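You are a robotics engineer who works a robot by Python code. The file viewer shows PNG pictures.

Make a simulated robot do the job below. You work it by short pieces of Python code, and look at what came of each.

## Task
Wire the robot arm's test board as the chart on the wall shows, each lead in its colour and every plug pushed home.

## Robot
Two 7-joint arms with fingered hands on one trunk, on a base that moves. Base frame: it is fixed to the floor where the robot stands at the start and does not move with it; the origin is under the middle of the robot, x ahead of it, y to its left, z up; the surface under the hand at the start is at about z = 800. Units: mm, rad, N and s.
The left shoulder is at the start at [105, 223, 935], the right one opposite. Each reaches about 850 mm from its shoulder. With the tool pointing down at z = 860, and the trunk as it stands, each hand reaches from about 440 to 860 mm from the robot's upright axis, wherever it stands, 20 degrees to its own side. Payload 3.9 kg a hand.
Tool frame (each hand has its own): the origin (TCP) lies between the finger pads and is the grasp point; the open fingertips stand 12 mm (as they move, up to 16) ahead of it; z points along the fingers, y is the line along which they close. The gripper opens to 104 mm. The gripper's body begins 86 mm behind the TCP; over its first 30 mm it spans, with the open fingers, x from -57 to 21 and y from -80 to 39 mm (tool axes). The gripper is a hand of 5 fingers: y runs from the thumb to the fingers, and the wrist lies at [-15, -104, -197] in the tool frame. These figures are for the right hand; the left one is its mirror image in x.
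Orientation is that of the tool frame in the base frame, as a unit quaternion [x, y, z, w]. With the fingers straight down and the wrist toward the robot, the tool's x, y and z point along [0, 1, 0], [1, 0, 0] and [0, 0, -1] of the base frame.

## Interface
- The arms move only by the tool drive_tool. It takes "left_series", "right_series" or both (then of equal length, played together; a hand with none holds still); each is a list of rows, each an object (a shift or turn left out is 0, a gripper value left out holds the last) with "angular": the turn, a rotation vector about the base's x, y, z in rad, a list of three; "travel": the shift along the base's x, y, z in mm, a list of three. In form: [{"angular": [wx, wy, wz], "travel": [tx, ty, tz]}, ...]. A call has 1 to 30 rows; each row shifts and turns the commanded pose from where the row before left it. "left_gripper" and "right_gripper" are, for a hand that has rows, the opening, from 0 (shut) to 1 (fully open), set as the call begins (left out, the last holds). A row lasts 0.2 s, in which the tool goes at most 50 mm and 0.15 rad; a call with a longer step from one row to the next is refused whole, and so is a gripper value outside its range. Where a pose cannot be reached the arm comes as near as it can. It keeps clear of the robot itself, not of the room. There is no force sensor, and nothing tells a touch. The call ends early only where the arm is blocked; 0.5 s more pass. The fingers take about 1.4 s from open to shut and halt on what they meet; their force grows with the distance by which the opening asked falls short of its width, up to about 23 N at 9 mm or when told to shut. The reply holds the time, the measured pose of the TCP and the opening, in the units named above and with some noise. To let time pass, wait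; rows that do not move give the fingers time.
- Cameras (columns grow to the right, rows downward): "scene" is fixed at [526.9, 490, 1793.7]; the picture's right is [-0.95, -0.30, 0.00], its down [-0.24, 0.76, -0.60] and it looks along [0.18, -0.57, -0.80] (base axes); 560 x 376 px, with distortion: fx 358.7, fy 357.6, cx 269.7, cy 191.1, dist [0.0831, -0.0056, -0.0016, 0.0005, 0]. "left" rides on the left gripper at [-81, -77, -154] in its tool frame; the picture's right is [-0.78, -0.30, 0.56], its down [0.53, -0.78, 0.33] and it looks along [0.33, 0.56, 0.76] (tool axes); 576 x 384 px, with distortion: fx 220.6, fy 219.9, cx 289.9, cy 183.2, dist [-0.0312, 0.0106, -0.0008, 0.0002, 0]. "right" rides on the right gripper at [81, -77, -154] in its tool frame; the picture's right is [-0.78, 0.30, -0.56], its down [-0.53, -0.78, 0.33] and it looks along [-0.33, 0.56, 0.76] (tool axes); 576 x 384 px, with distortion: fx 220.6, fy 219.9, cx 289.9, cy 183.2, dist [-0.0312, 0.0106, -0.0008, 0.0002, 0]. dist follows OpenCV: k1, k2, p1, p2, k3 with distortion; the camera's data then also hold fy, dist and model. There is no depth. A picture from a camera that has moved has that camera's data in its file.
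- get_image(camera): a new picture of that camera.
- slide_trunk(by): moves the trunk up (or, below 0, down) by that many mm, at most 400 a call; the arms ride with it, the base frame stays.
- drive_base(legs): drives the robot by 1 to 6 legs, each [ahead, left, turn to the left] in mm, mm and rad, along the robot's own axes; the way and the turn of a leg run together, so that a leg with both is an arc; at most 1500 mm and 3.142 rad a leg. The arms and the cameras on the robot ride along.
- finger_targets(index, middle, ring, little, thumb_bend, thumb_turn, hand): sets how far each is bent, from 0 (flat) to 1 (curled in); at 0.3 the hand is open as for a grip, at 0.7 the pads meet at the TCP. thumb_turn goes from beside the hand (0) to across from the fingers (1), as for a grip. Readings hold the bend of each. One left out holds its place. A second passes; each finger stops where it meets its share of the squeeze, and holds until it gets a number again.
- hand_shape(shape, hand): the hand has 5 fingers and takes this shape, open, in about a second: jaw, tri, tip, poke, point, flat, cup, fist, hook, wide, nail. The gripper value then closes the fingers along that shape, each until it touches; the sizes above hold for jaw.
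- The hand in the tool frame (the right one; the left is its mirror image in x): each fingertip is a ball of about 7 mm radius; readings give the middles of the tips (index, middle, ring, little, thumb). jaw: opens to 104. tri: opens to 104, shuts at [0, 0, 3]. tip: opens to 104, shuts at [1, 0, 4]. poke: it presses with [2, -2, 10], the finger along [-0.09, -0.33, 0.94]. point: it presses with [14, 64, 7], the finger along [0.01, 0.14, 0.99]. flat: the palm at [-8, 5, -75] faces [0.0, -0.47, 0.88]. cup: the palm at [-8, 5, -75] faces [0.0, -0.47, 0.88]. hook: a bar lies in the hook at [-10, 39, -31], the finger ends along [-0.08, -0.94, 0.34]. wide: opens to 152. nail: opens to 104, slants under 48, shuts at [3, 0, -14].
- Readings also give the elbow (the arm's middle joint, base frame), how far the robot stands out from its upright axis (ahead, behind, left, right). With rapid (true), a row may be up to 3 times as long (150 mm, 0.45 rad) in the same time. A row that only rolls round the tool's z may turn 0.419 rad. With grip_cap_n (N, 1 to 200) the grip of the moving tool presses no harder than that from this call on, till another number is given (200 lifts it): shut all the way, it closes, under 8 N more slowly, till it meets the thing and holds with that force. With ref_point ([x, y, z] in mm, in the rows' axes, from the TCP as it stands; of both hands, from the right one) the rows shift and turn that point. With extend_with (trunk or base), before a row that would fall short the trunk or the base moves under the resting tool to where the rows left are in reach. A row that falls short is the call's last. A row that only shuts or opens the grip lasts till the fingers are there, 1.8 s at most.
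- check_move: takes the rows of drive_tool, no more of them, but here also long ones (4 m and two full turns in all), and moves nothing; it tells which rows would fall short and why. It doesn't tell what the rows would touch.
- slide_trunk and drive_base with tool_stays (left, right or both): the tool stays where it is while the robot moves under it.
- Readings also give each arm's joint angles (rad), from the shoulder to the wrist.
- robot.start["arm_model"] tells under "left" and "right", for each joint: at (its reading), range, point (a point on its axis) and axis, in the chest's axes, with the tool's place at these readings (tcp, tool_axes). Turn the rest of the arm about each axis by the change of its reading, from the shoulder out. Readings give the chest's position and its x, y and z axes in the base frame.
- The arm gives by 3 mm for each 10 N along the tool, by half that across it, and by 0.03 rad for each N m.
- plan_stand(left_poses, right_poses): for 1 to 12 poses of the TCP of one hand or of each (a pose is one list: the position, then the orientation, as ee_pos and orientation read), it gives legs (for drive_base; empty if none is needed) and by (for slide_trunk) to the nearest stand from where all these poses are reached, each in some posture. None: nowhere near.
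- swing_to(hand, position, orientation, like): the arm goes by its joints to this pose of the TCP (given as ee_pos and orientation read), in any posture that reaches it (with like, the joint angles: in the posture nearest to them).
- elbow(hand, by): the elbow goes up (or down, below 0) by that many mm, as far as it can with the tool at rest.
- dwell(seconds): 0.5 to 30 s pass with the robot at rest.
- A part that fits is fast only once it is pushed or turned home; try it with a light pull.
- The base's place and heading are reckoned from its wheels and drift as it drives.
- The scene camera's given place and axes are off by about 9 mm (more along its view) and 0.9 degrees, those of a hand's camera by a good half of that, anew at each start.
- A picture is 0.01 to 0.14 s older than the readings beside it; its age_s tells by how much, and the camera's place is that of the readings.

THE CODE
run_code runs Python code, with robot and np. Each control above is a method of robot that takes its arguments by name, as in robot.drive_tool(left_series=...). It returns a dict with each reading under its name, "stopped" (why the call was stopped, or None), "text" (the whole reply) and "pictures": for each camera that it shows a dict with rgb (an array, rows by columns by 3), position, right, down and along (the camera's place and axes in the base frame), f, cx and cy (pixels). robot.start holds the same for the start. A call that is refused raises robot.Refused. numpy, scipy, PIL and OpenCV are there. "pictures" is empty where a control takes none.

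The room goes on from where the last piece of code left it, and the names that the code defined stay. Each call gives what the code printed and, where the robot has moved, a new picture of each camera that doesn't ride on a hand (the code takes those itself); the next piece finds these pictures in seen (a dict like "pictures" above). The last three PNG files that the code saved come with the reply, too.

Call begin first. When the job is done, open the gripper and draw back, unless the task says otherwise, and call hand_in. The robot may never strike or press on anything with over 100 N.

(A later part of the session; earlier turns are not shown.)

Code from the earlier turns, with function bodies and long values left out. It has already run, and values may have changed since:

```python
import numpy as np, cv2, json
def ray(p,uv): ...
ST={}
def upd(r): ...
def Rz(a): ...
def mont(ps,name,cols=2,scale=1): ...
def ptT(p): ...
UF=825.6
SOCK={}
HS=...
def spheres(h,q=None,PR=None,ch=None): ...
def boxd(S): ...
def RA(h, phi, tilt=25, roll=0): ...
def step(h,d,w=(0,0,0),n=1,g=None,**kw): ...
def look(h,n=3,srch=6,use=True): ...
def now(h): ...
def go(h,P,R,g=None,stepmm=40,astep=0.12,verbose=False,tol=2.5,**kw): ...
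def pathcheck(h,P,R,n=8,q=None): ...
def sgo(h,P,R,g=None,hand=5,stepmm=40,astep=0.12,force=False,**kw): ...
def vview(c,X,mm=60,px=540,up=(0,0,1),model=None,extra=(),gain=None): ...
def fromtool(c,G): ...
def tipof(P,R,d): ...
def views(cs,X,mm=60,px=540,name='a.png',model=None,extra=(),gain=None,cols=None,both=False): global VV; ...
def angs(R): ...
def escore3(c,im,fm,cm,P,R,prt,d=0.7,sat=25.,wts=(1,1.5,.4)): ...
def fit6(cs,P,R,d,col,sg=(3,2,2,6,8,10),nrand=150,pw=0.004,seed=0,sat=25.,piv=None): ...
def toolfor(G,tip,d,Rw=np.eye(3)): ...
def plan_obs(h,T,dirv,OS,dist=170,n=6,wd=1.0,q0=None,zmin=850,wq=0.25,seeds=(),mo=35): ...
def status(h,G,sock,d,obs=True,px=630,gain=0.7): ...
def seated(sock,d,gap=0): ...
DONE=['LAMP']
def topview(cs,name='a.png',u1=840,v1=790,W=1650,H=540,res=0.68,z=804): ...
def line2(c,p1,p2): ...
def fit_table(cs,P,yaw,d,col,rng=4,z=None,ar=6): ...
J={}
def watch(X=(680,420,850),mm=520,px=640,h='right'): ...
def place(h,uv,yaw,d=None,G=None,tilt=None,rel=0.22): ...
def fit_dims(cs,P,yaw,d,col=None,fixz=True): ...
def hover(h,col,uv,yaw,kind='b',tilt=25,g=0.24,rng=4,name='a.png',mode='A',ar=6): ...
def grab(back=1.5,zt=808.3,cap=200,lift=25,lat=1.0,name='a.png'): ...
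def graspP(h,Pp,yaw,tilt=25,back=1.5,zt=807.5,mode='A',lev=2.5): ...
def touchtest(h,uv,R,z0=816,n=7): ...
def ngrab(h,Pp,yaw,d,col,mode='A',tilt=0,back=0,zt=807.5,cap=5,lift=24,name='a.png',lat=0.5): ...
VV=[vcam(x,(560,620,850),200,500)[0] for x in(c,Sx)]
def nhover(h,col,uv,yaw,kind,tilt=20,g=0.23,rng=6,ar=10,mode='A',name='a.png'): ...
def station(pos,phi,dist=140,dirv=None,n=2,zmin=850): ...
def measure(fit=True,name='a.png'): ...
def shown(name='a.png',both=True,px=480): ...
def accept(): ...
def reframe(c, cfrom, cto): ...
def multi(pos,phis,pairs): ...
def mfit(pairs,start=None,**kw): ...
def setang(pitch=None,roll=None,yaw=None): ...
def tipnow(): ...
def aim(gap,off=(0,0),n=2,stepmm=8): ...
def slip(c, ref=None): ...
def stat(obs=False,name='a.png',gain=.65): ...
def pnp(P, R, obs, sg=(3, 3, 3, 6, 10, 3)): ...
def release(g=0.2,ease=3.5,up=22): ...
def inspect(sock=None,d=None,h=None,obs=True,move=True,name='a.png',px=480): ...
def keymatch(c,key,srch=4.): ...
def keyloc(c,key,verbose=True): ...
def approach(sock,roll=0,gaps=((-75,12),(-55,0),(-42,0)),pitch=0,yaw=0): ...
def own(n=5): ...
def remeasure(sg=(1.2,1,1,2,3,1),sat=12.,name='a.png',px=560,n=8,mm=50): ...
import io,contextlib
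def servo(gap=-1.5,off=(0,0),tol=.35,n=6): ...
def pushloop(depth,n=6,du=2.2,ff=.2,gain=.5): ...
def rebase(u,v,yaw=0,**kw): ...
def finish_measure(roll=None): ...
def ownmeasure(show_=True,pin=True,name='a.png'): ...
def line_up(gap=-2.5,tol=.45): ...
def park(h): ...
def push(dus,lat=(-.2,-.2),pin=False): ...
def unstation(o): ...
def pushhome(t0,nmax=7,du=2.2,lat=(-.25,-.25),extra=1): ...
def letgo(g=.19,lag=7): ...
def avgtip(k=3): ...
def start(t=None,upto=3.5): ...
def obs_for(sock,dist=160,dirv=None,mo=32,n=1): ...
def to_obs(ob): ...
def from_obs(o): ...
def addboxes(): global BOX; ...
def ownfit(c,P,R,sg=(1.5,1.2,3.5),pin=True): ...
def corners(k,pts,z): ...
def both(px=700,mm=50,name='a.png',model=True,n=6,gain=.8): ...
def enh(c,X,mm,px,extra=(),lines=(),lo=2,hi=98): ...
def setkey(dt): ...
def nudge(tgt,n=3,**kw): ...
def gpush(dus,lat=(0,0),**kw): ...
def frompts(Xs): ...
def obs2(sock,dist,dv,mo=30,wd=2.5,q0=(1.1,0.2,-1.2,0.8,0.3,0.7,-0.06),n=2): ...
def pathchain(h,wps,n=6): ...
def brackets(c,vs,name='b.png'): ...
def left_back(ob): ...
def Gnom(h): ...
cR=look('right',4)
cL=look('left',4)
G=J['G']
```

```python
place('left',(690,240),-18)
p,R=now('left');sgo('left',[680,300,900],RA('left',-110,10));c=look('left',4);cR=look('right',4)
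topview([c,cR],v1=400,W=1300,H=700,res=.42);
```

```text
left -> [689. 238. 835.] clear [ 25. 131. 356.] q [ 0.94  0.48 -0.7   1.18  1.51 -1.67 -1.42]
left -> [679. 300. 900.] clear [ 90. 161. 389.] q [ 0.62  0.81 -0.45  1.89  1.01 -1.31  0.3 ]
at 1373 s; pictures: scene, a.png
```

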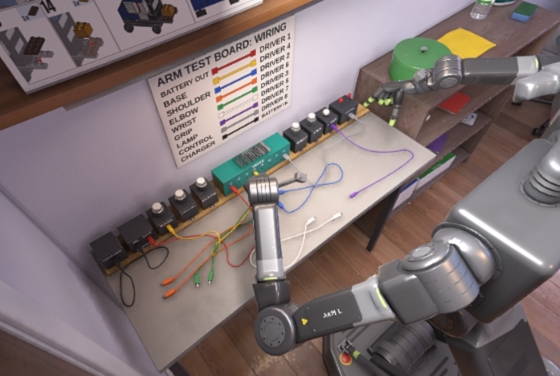

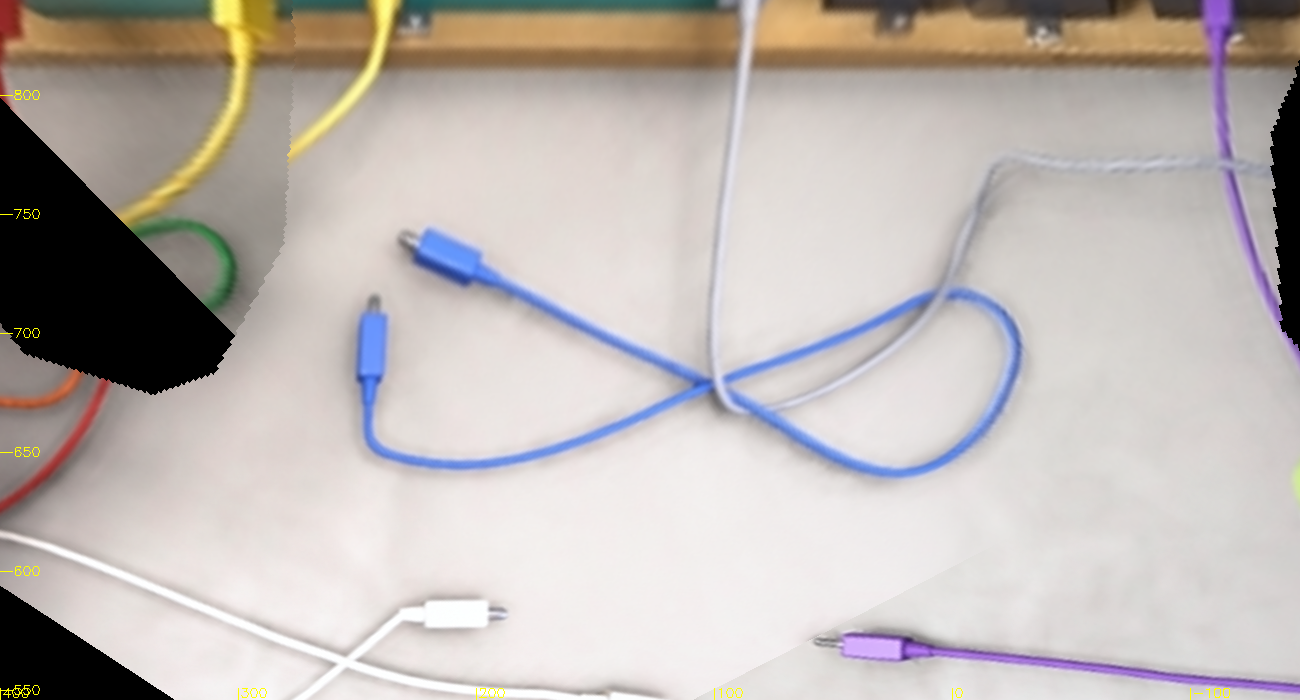

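```python
sgo('left',[670,270,900],RA('left',-50,25))
hover('left','blue',(695,243.8),-3,rng=4)
```

```text
left -> [670. 269. 900.] clear [ 89. 122. 319.] q [ 0.45  0.52 -0.45  2.17  0.16 -1.69  1.43]
left -> [652. 247. 876.] clear [ 67. 104. 236.] q [ 0.38 -0.1  -0.44  1.93 -0.84 -2.01  1.63]
plug [693.3 244.6] yaw -2.2 score 0.64
matches 27 25 bias [-0.1 -0.2  0.9] clear [ 29.  89. 250.]
at 1385 s; pictures: scene, a.png
```

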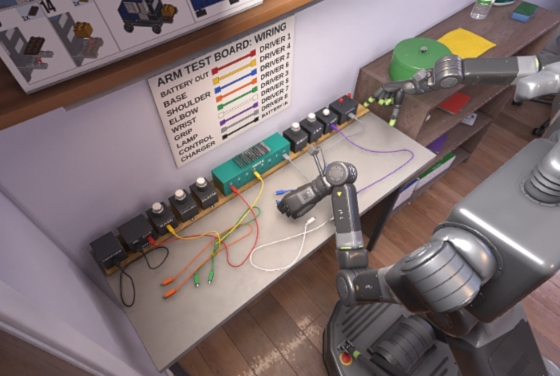

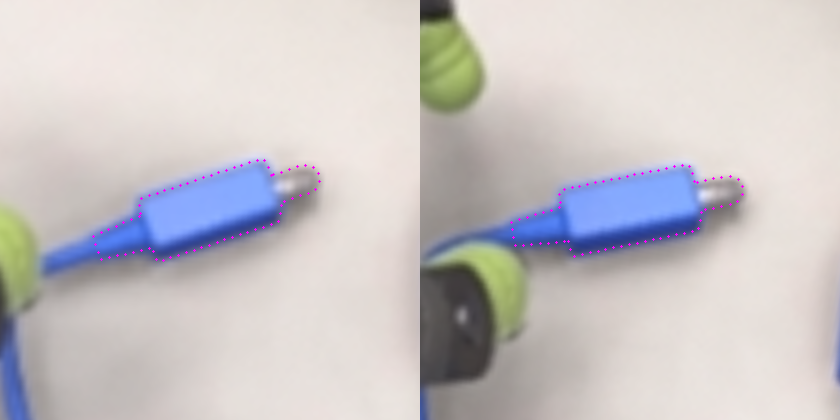

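```python
grab(back=2.5,zt=808.8,name='b.png')
assert ST['left_width']>2
G=J['G'];R=Rz(-10)@G[1].T;sgo('left',np.array([715,290,880])-R@G[0],R,stepmm=15,astep=.1)
rebase(187,150,tool_stays='left')
ob=obs2('D2',185,[-.5,-.84,.2],wd=1,q0=[0.85,0.05,-0.8,0.92,0.03,0.31,-0.09])
```

```text
tips [[692.1, 265.1, 812.9], [690.5, 226.5, 811.7]]
width 6.7 [-1.5, 11.2, 4.6] [-1.5, -9.5, 2.6]
left -> [713. 290. 889.] clear [ 72.  80. 282.] q [ 0.51  0.06 -0.37  1.85 -0.56 -1.92  1.58]
reloc [27, 58] shift [-0.325 -2.445] mrad 0.6 med 0.05
base [187.132 153.827  -0.312]
clear [ 72.  76. 206.] [145. 235. 206.]
holder {'ik': np.float64(0.02), 'hand': np.float64(4.26), 'arm': np.float64(75.66), 'oth': np.float64(208.06), 'q': array([ 0.81, -0.14, -0.4 ,  1.13, -0.63, -1.76,  1.94])}
cost 0.9 D 216 env 29 oth 29 q [ 0.83  0.19 -0.78  1.09 -0.07  0.22  0.06] P [889. 163. 949.] cam [713. 125. 889.] uv [60. 60.]
cost 1.1 D 219 env 29 oth 30 q [ 0.89  0.27 -0.96  1.15  0.87  0.16 -0.71] P [888. 158. 946.] cam [706. 127. 897.] uv [60. 60.]
at 1400 s; pictures: scene, b.png
```

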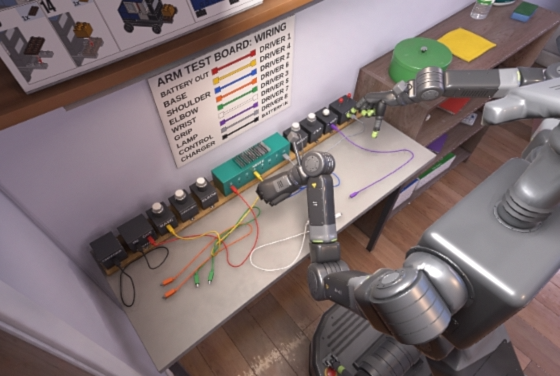

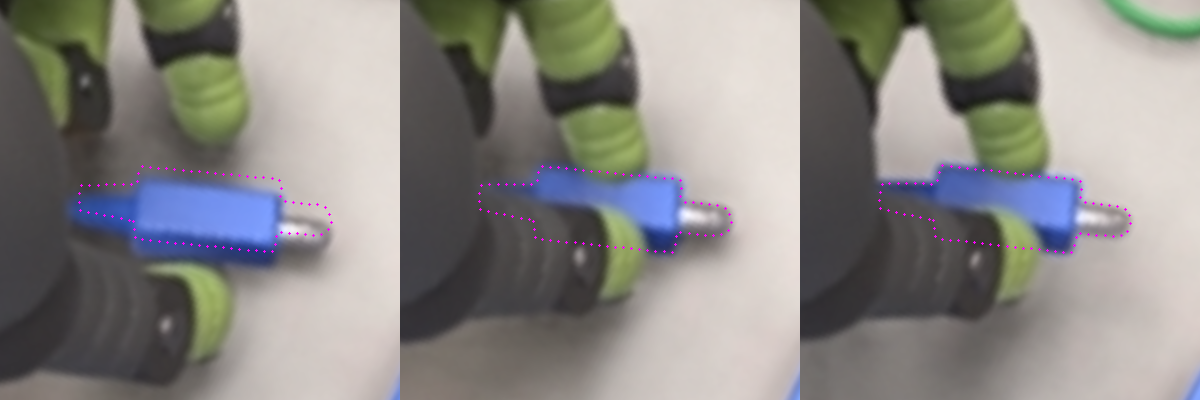

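```python
approach('D2')
to_obs(ob)
aim(-12);remeasure(sg=(2,1.5,1.5,4,5,3))
```

```text
left -> [726. 306. 866.] clear [ 49.  71. 216.] q [ 0.61 -0.06 -0.52  1.58 -0.65 -2.    1.87]
gap -75 matches 18 bias [-1.   1.8  0.9]
gap -55 matches 17 bias [0.2 1.2 0.7]
gap -42 matches 12 bias [-0.3  2.   0.8]
right -> [858.  55. 978.] clear [ 44.  77. 113.] q [ 0.61  0.31 -0.39  1.4  -1.16  0.38  1.06]
right -> [890. 161. 950.] clear [30. 68. 42.] q [ 0.69 -0.   -0.35  1.12 -1.19  0.37  0.8 ]
tip [-11.3   0.1  -0.1]
keyloc 5 shift [-0.14 -0.1   0.72] res [0.04 0.08]
fit6 d [ 0.4 -1.2  0.5 -2.3 -2.2  2.1] scores [0.452 0.452 0.452]
matches 79 0 tip-sock [-11.04  -2.03   1.9 ] [-2.3 -2.6  2.3] w 6.7
at 1421 s; pictures: scene, a.png
```

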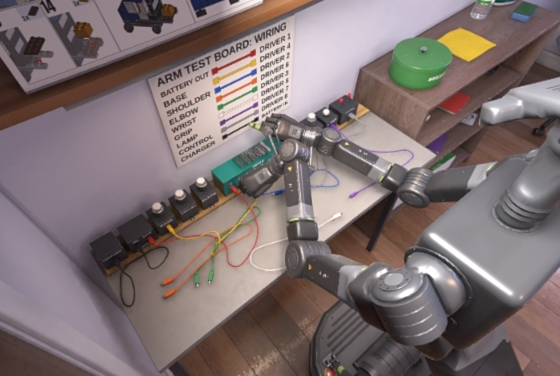

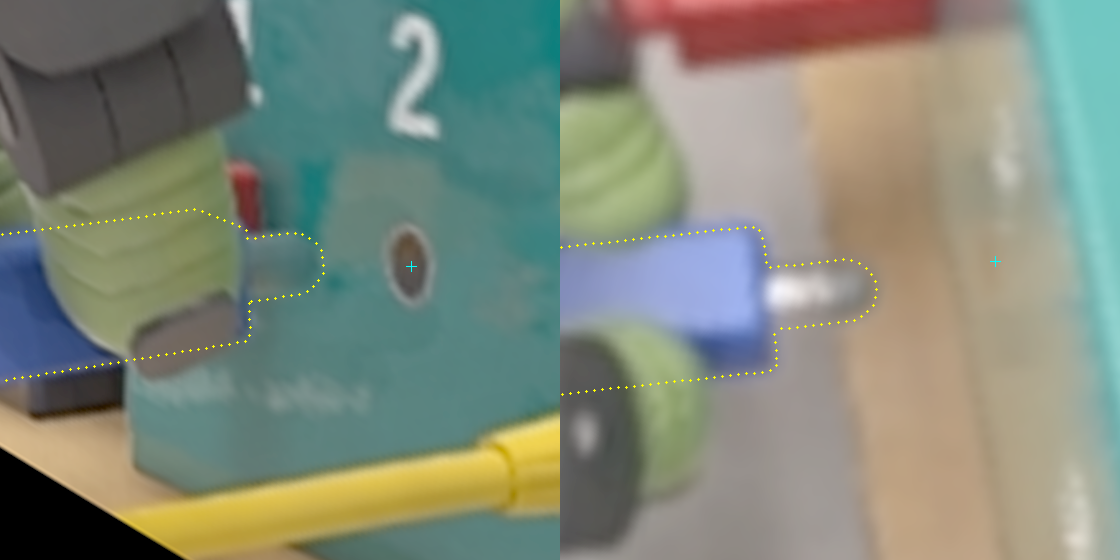

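```python
accept();aim(-7,n=1);upd(robot.dwell(seconds=.5));remeasure(sg=(1,.8,.8,1.5,2,1))
servo(gap=-1.5)
```

```text
tip [-6.5 -1.2 -0.4]
keyloc 4 shift [0.01 0.46 0.28] res [0.07 0.14]
fit6 d [ 0.   0.6  0.   2.5 -0.6  0.4] scores [0.479 0.479 0.479]
matches 78 0 tip-sock [-6.49  0.89  0.05] [ 2.2 -0.3  0.4] w 7.2
err [ 4.99 -0.89 -0.05] [ 2.2 -0.3  0.4]
err [ 0.06  0.06 -0.3 ] [ 2.7 -0.2  0.4]
at 1430 s; pictures: scene, a.png
```

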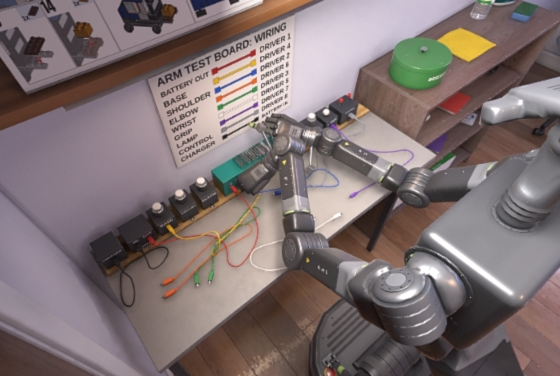

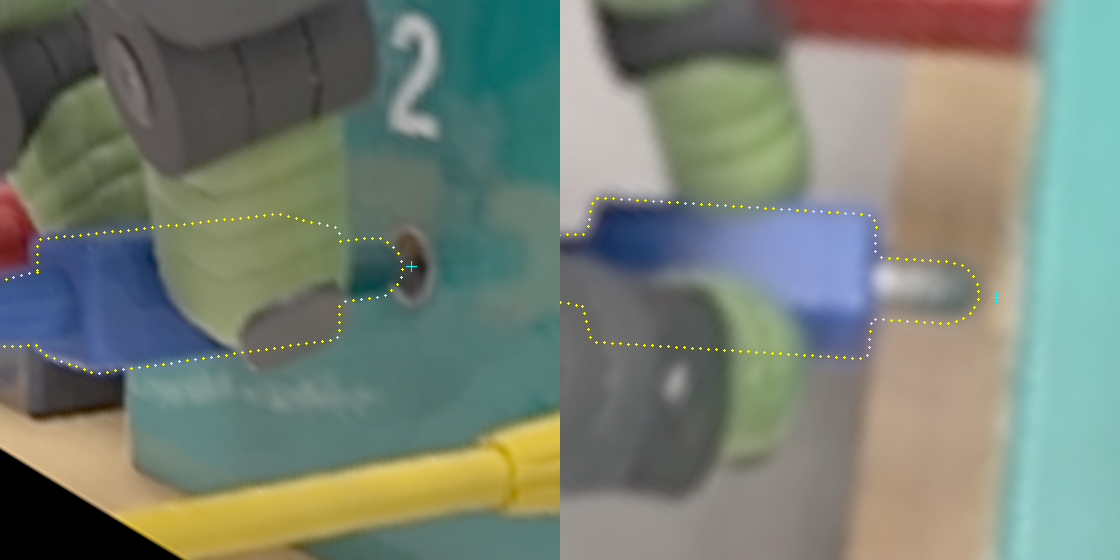

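```python
def pushloop(depth,n=9,du=2.2,ff=.2,gain=.4,maxlag=10.5,cmd=None):
    h=J['h'];s=SOCK[J['sock']];sg=1 if h=='left' else -1;hist=[];ex=0
    cmd=(tipof(J['Pf'],J['Rf'],J['d'])-s)[0] if cmd is None else cmd
    for i in range(n):
        accept();e=(s-J['Pf'])[1:];e=np.clip(e*gain,-.6,.6) if cmd>2 else np.zeros(2);f=ff if cmd>2 else 0
        step(h,[du,e[0]-sg*f,e[1]-f],n=3);cmd+=du;upd(robot.dwell(seconds=.5))
        with contextlib.redirect_stdout(io.StringIO()): remeasure(sg=(2,.8,.8,1.5,2.5,.7),n=6)
        t=tipof(J['Pf'],J['Rf'],J['d'])-s;hist.append(t[0]);tp=J['cH']['tips'][[0,4]]@J['cH']['Rt'].T+J['cH']['Pt'];J['cmd']=cmd;J['lag']=cmd-t[0]
        print('depth',t.round(2),angs(J['Rf']),'tips u',(tp[:,0]-UF).round(1),'w',ST[h+'_width'],'lag %.1f'%J['lag'])
        if t[0]>=depth-1: ex+=1
        if ex>=2 or J['lag']>maxlag or (t[0]<1.5 and J['lag']>4) or abs(angs(J['Rf'])[:2]).max()>7: break
    return t
t=pushloop(9.5,n=10)
```

```text
depth [-0.25 -0.03  0.19] [2.7 0.9 0.5] tips u [-22.8 -22.7] w 7.3 lag 0.9
depth [ 1.47  0.07 -0.02] [2.3 0.6 0.5] tips u [-21.1 -21.2] w 6.5 lag 1.4
depth [ 1.93  0.72 -0.4 ] [2.3 0.4 0.4] tips u [-20.  -20.2] w 5.1 lag 3.1
depth [ 3.67  0.94 -0.37] [2.9 1.1 0.2] tips u [-18.3 -17.7] w 5.2 lag 3.6
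depth [ 4.67  0.52 -0.23] [3.2 1.5 0.1] tips u [-16.6 -16.8] w 5.2 lag 4.8
depth [ 8.23  0.05 -0.1 ] [3.5 0.9 0. ] tips u [-13.5 -13. ] w 5.6 lag 3.4
depth [ 8.88  1.09 -0.74] [4.2 1.2 0. ] tips u [-12.1 -12.4] w 6.0 lag 5.0
depth [ 8.71  1.41 -0.67] [4.8 1.1 0.2] tips u [-12.2 -11.9] w 5.6 lag 7.3
at 1464 s; pictures: scene, a.png
```

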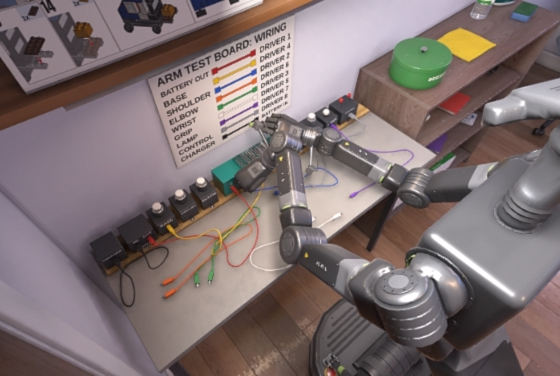

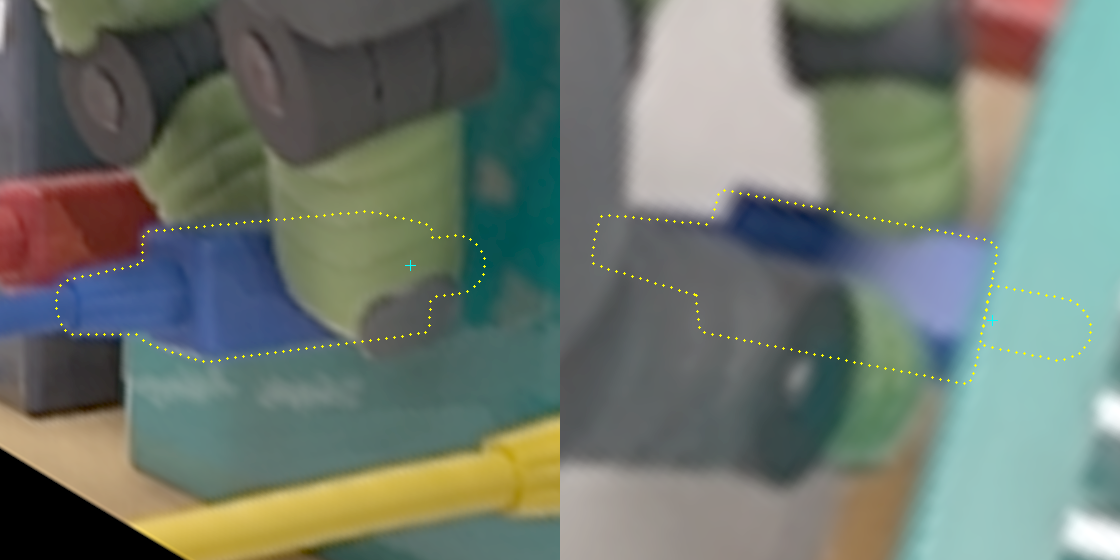

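```python
letgo(g=.17,lag=7);cs=inspect(obs=True)
```

```text
[81, 8]
at 1472 s; pictures: scene, a.png
```

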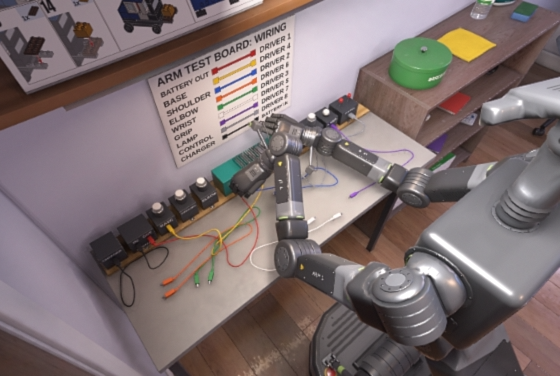

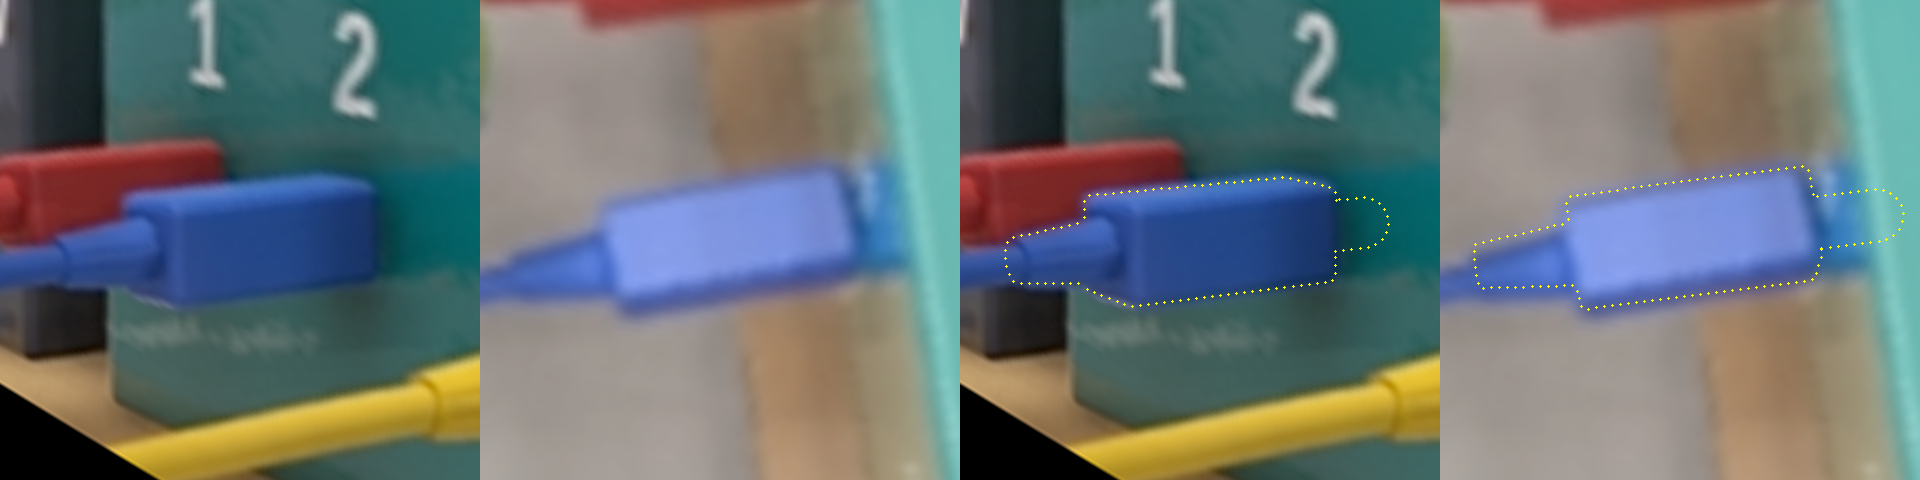

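```python
DONE.append('D2');addboxes()
from_obs('right')
p,R=now('left');sgo('left',[730,370,950],R);sgo('left',[680,420,950],RA('left',-85,20))
rebase(187,70)
cL=look('left',4);cR=look('right',4)
topview([cL,cR],v1=400,W=1300,H=700,res=.42);
```

```text
right -> [860.  53. 980.] clear [ 48.  80. 126.] q [ 0.62  0.33 -0.4   1.4  -1.16  0.36  1.08]
right -> [671. -36. 980.] clear [162. 225. 207.] q [ 1.78  1.15 -1.83  2.04  1.24 -0.71  1.21]
left -> [730. 372. 949.] clear [ 99.  76. 224.] q [ 0.71 -0.17 -0.19  1.69 -0.86 -2.01  1.46]
left -> [680. 420. 950.] clear [141. 103. 375.] q [ 0.51  0.4   0.1   1.99  0.64 -1.75  0.41]
reloc [47, 51] shift [0.687 2.418] mrad 0.7 med 0.04
base [187.33   72.584  -0.443]
clear [122. 102. 375.] [151. 219. 375.]
at 1496 s; pictures: scene, a.png
```

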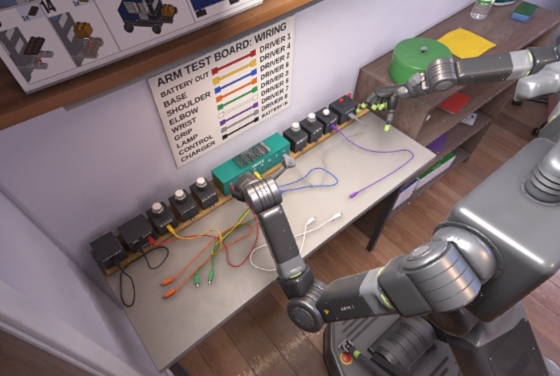

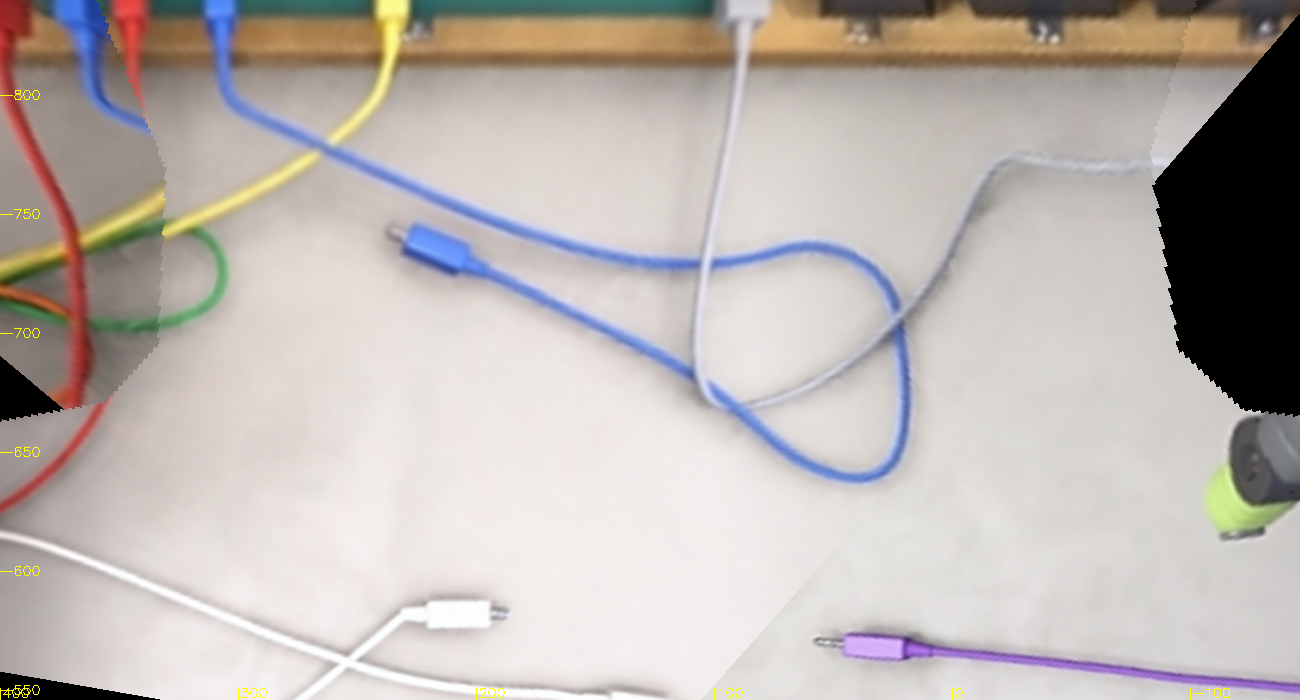

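```python
sgo('left',[710,310,930],RA('left',-105,5))
hover('left','blue',(735.8,216.5),68,tilt=0,mode='B',rng=4,g=.18)
views(J['cs']+[cR],J['Pp'],mm=110,px=600,model=(J['Pp'],Rz(J['yaw']),J['d'],(255,0,255)))
```

```text
left -> [711. 309. 930.] clear [ 87.  98. 341.] q [ 0.63  0.44 -0.13  1.84  0.65 -1.68  0.11]
left -> [750. 254. 876.] clear [ 21.  86. 300.] q [ 0.64  0.35 -0.29  1.69  0.54 -1.46 -0.01]
plug [734.8 217.9] yaw 66.4 score 0.64
matches 26 15 bias [-0.3  0.5  0.5] clear [  7.  85. 285.]
at 1502 s; pictures: scene, a.png
```

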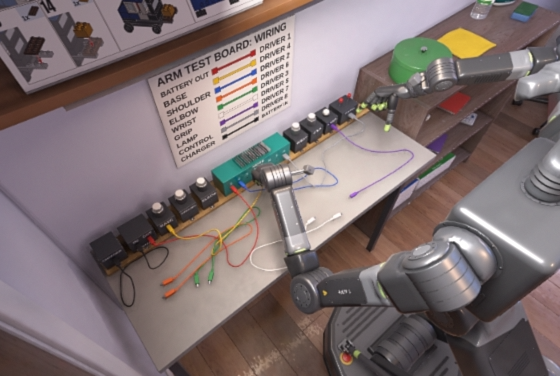

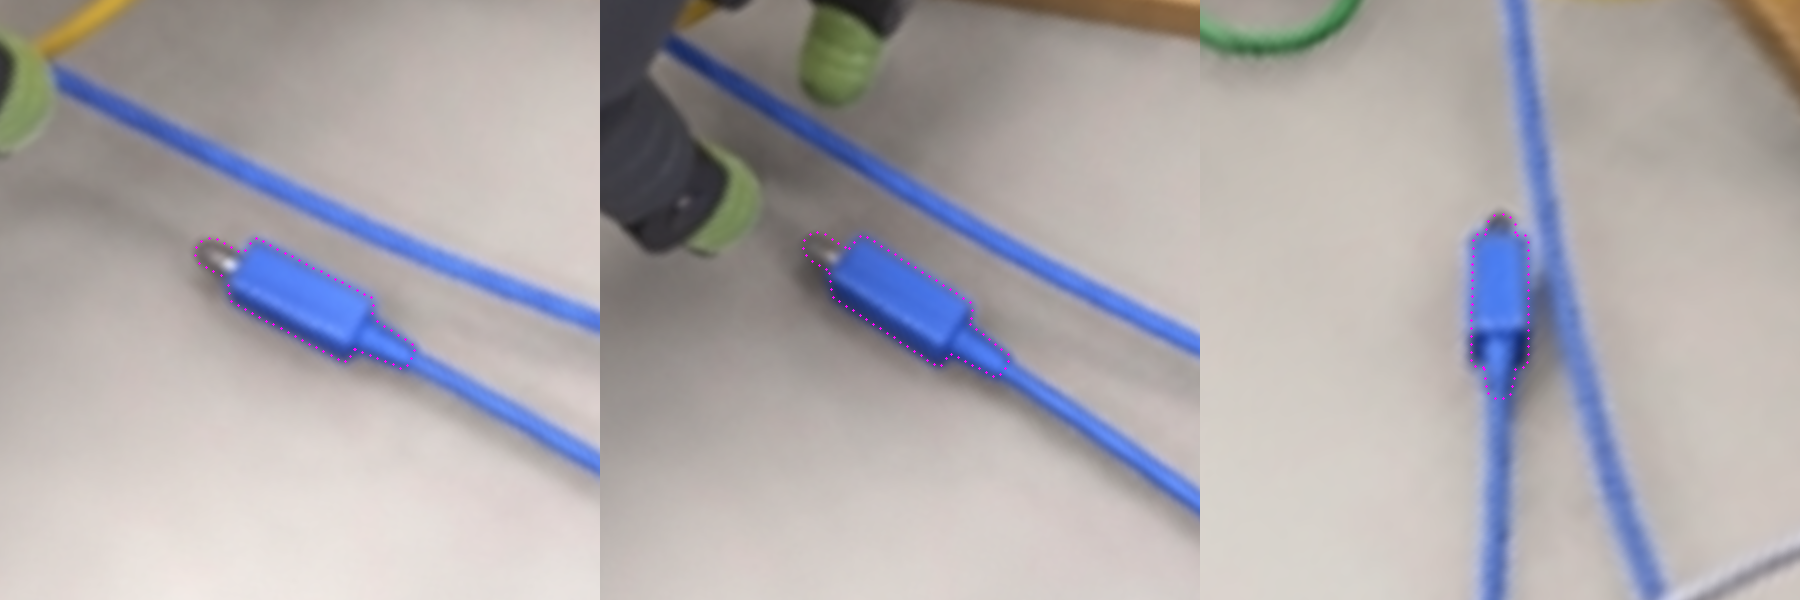

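```python
def plane(k,p1,p2):
    n=np.cross(ray(VV[k],np.array(p1,float)%views.px),ray(VV[k],np.array(p2,float)%views.px));return VV[k]['position'],n/np.linalg.norm(n)
o2,n2=plane(2,(1530,110),(1565,330))
for k,p in((0,(250,175)),(0,(350,226)),(1,(930,200)),(1,(1000,243))):
    r=ray(VV[k],np.array(p,float)%views.px);o=VV[k]['position'];X=o+r*((o2-o)@n2)/(r@n2);print(X.round(1),((X-J['Pp'])@Rz(J['yaw'])).round(1))
```

```text
[746.1 227.7 829.6] [13.5 -6.5 24.5]
[741.2 209.9 823.9] [-4.7 -9.1 18.8]
[742.  214.4 828.4] [-0.3 -8.1 23.3]
[738.4 201.5 825. ] [-13.6  -9.9  19.9]
at 1502 s; pictures: none, as the robot has not moved
```

```python
P,R=graspP('left',J['Pp'],J['yaw'],0,0,809.3,'B');ylat=R[:,1]*[1,1,0]
go('left',P-ylat*24+[0,0,40],R,stepmm=12);look('left');go('left',P-ylat*24+[0,0,14.5],R,stepmm=8);go('left',P+[0,0,14],R,stepmm=5)
grab(back=0,zt=809.3)
```

```text
tips [[750.2, 211.9, 810.7], [718.3, 225.0, 810.3]]
width 2.8 [-2.2, 7.7, 4.0] [3.9, -9.8, 2.3]
at 1515 s; pictures: scene, a.png
```

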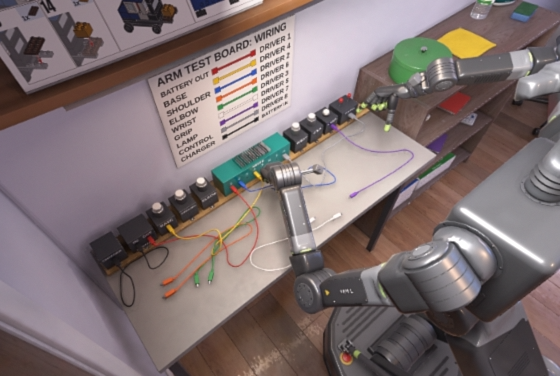

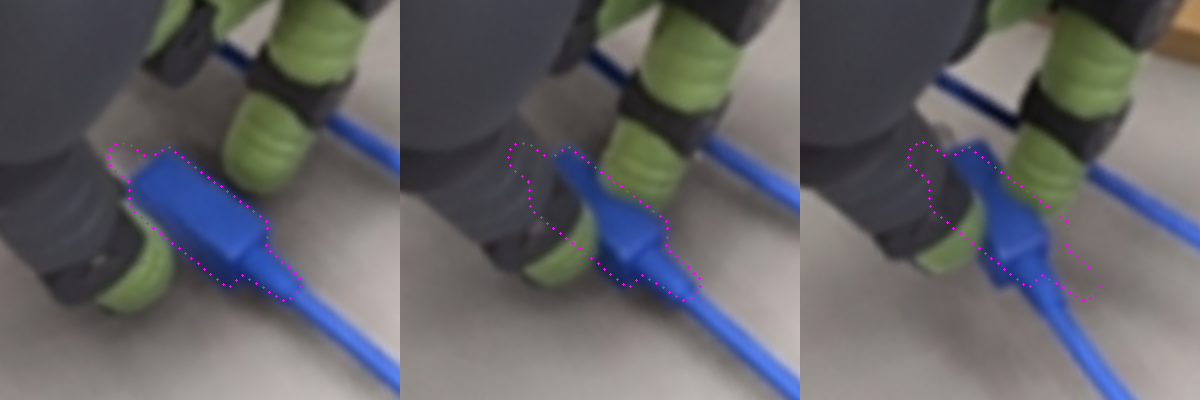

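```python
step('left',[-25,8,0],n=4)
place('left',(672,265),-12)
sgo('left',[665,320,900],RA('left',-110,10));c=look('left',4);cR=look('right',4)
topview([c,cR],v1=400,W=1300,H=700,res=.42);
```

```text
left -> [672. 264. 836.] clear [ 23. 107. 345.] q [ 0.77  0.49 -0.43  1.32  1.38 -1.75 -1.35]
left -> [665. 321. 899.] clear [ 88. 135. 377.] q [ 0.46  0.62 -0.12  1.92  0.9  -1.53  0.12]
at 1534 s; pictures: scene, a.png
```

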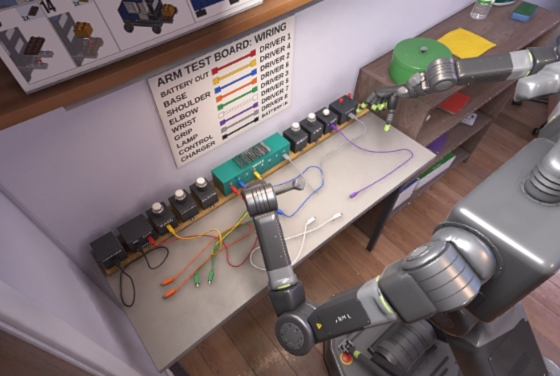

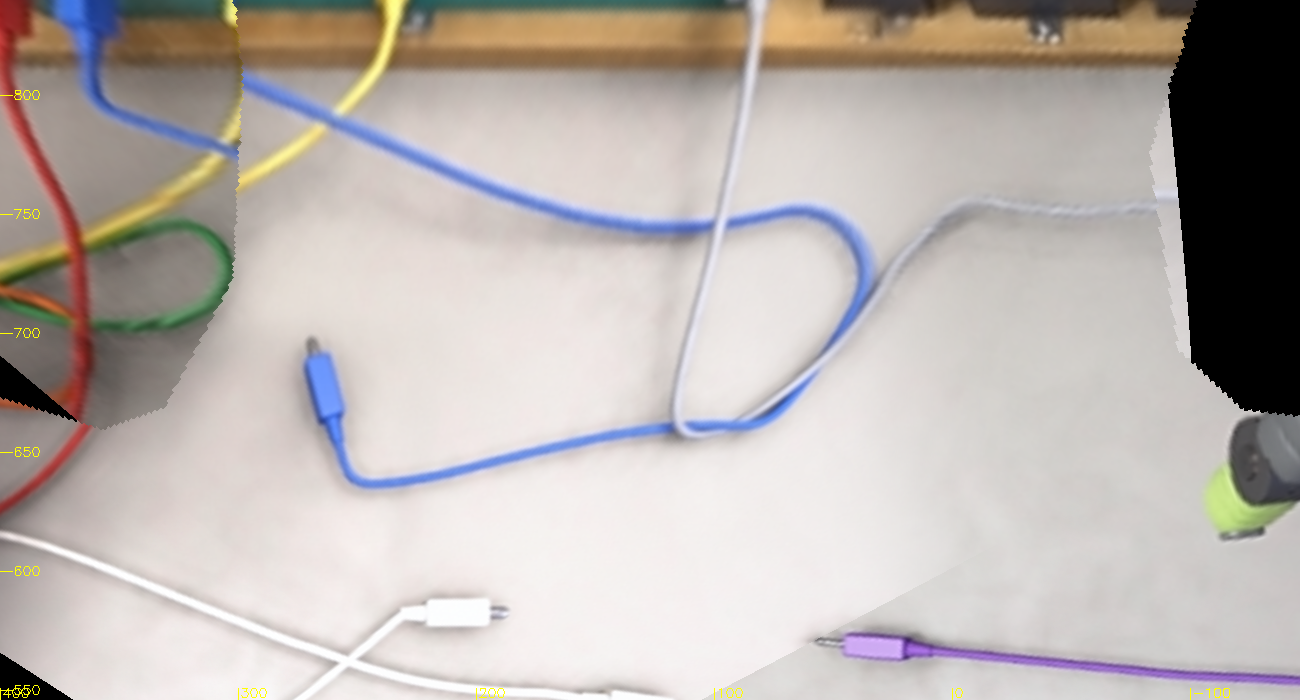

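```python
sgo('left',[680,330,910],RA('left',-50,25))
sgo('right',[690,-80,985],RA('right',85,28))
rebase(187,-20)
hover('left','blue',(678,264),13,rng=4)
```

```text
left -> [680. 330. 910.] clear [ 97. 122. 348.] q [ 0.35  0.35 -0.07  2.14  0.15 -1.67  1.03]
right -> [690. -81. 984.] clear [147. 210. 301.] q [ 1.75  1.01 -1.78  2.03  1.07 -0.81  1.5 ]
reloc [47, 47] shift [-1.727  1.505] mrad 1.0 med 0.06
base [190.253 -20.855  -0.613]
clear [ 98. 123. 301.] [148. 193. 301.]
left -> [637. 255. 875.] clear [ 64.  99. 237.] q [ 0.36 -0.06 -0.19  1.96 -0.91 -2.01  1.62]
plug [676.1 264.8] yaw 15.6 score 0.63
matches 16 16 bias [0.2 1.1 0.8] clear [ 28.  85. 246.]
at 1551 s; pictures: scene, a.png
```

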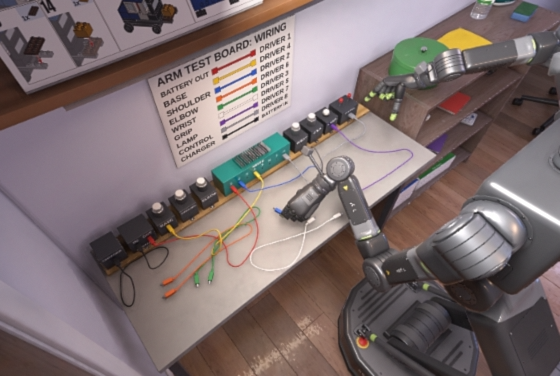

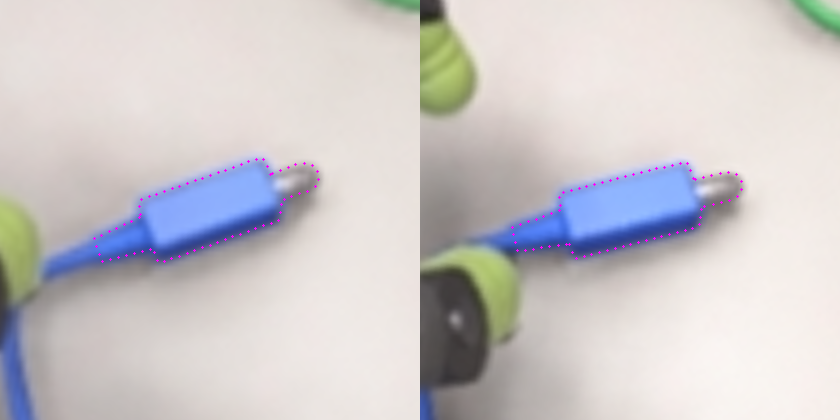

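```python
grab(back=2.5,zt=808.8,name='b.png')
assert ST['left_width']>2
G=J['G'];R=Rz(0)@G[1].T;step('left',[0,0,45],n=4)
sgo('left',np.array([700,410,890])-R@G[0],R,stepmm=10,astep=.08)
rebase(187,140,tool_stays='left')
cR=look('right',4);cL=look('left',4);print(ST['left_width'])
mont([vview(cR,[720,190,815],520,900),vview(cL,cL['Pt']+cL['Rt']@[0,0,5],70,900,model=(*fromtool(cL,J['G']),J['d']))],'a.png',2)
```

```text
tips [[668.5, 285.1, 812.0], [677.3, 246.1, 810.8]]
width 7.2 [-1.3, 10.0, 4.4] [-1.8, -10.4, 3.1]
left -> [696. 411. 899.] clear [ 89.  95. 391.] q [ 0.46  0.25  0.1   1.85 -0.45 -1.75  1.36]
reloc [16, 72] shift [ 1.137 -3.937] mrad 1.0 med 0.05
reloc [18, 72] shift [-0.016  0.127] mrad -0.3 med 0.06
base [180.134 135.784  -0.514]
clear [ 87.  83. 236.] [152. 218. 236.]
7.2
at 1573 s; pictures: scene, b.png, a.png
```

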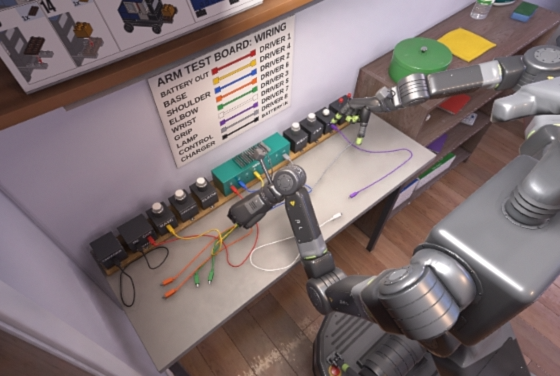

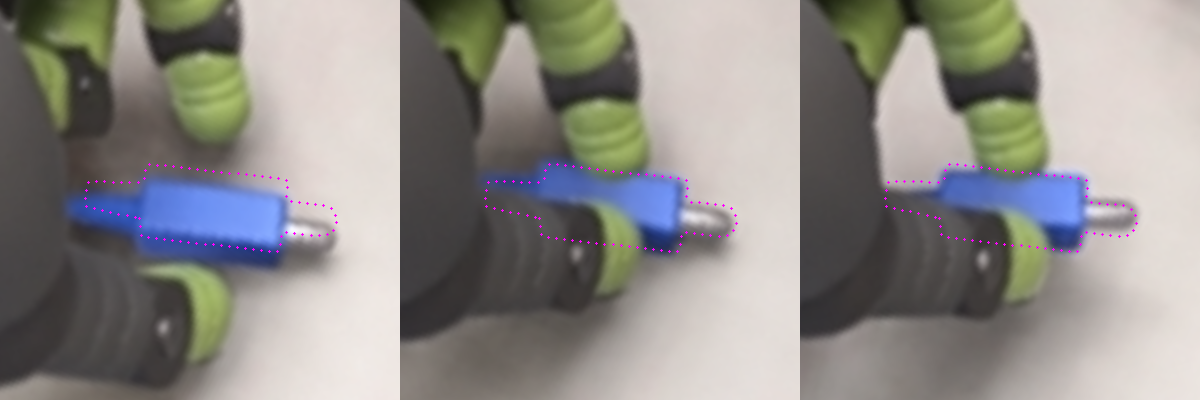

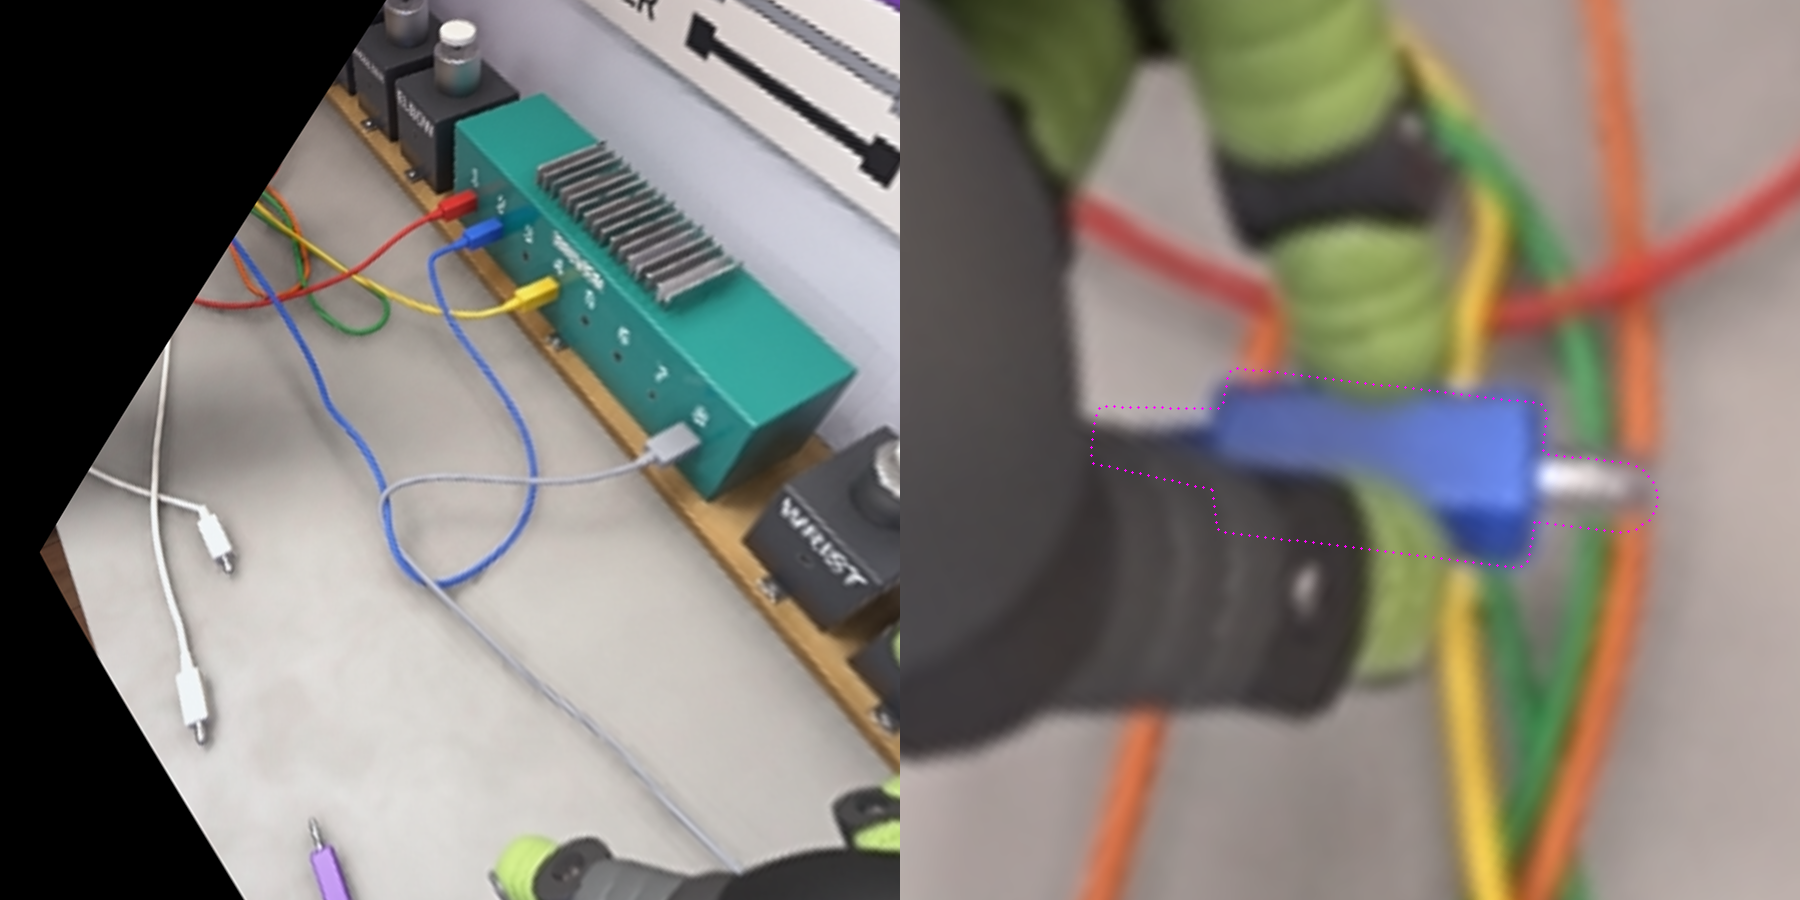

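```python
sgo('left',np.array([725,495,885])-R@G[0],R,stepmm=8,astep=.08)
cR=look('right',4);im1=vview(cR,[720,190,815],520,900)
rebase(187,310,tool_stays='left');print(ptT(ST['left_elbow']))
cR=look('right',4);cL=look('left',4);print(ST['left_width'])
mont([im1,vview(cR,[740,400,815],420,900)],'a.png',2)
ob=obs2('SHOULDER',185,[-.45,-.86,.2],wd=1,q0=[0.85,0.05,-0.8,0.92,0.03,0.31,-0.09])
```

```text
left -> [721. 494. 893.] clear [ 82.  80. 320.] q [ 0.54  0.12 -0.04  1.76 -0.59 -1.79  1.45]
reloc [15, 89] shift [-0.529 -4.235] mrad 0.1 med 0.06
reloc [13, 90] shift [-0.039 -0.171] mrad 0.3 med 0.05
base [191.971 315.003  -0.377]
clear [ 83.  76. 157.] [148. 231. 157.]
[387.863 475.551 896.1  ]
6.7
holder {'ik': np.float64(0.02), 'hand': np.float64(5.64), 'arm': np.float64(73.88), 'oth': np.float64(160.31), 'q': array([ 0.78, -0.13, -0.31,  1.19, -0.68, -1.73,  1.86])}
cost 0.8 D 213 env 30 oth 29 q [ 0.92  0.1  -0.89  0.88  0.09  0.4   0.13] P [890. 370. 943.] cam [715. 316. 889.] uv [ 60. 122.]
cost 1.7 D 216 env 28 oth 29 q [ 0.81  0.12 -0.77  1.14  1.31  0.03 -1.32] P [889. 346. 940.] cam [703. 323. 901.] uv [60. 60.]
at 1586 s; pictures: scene, a.png
```

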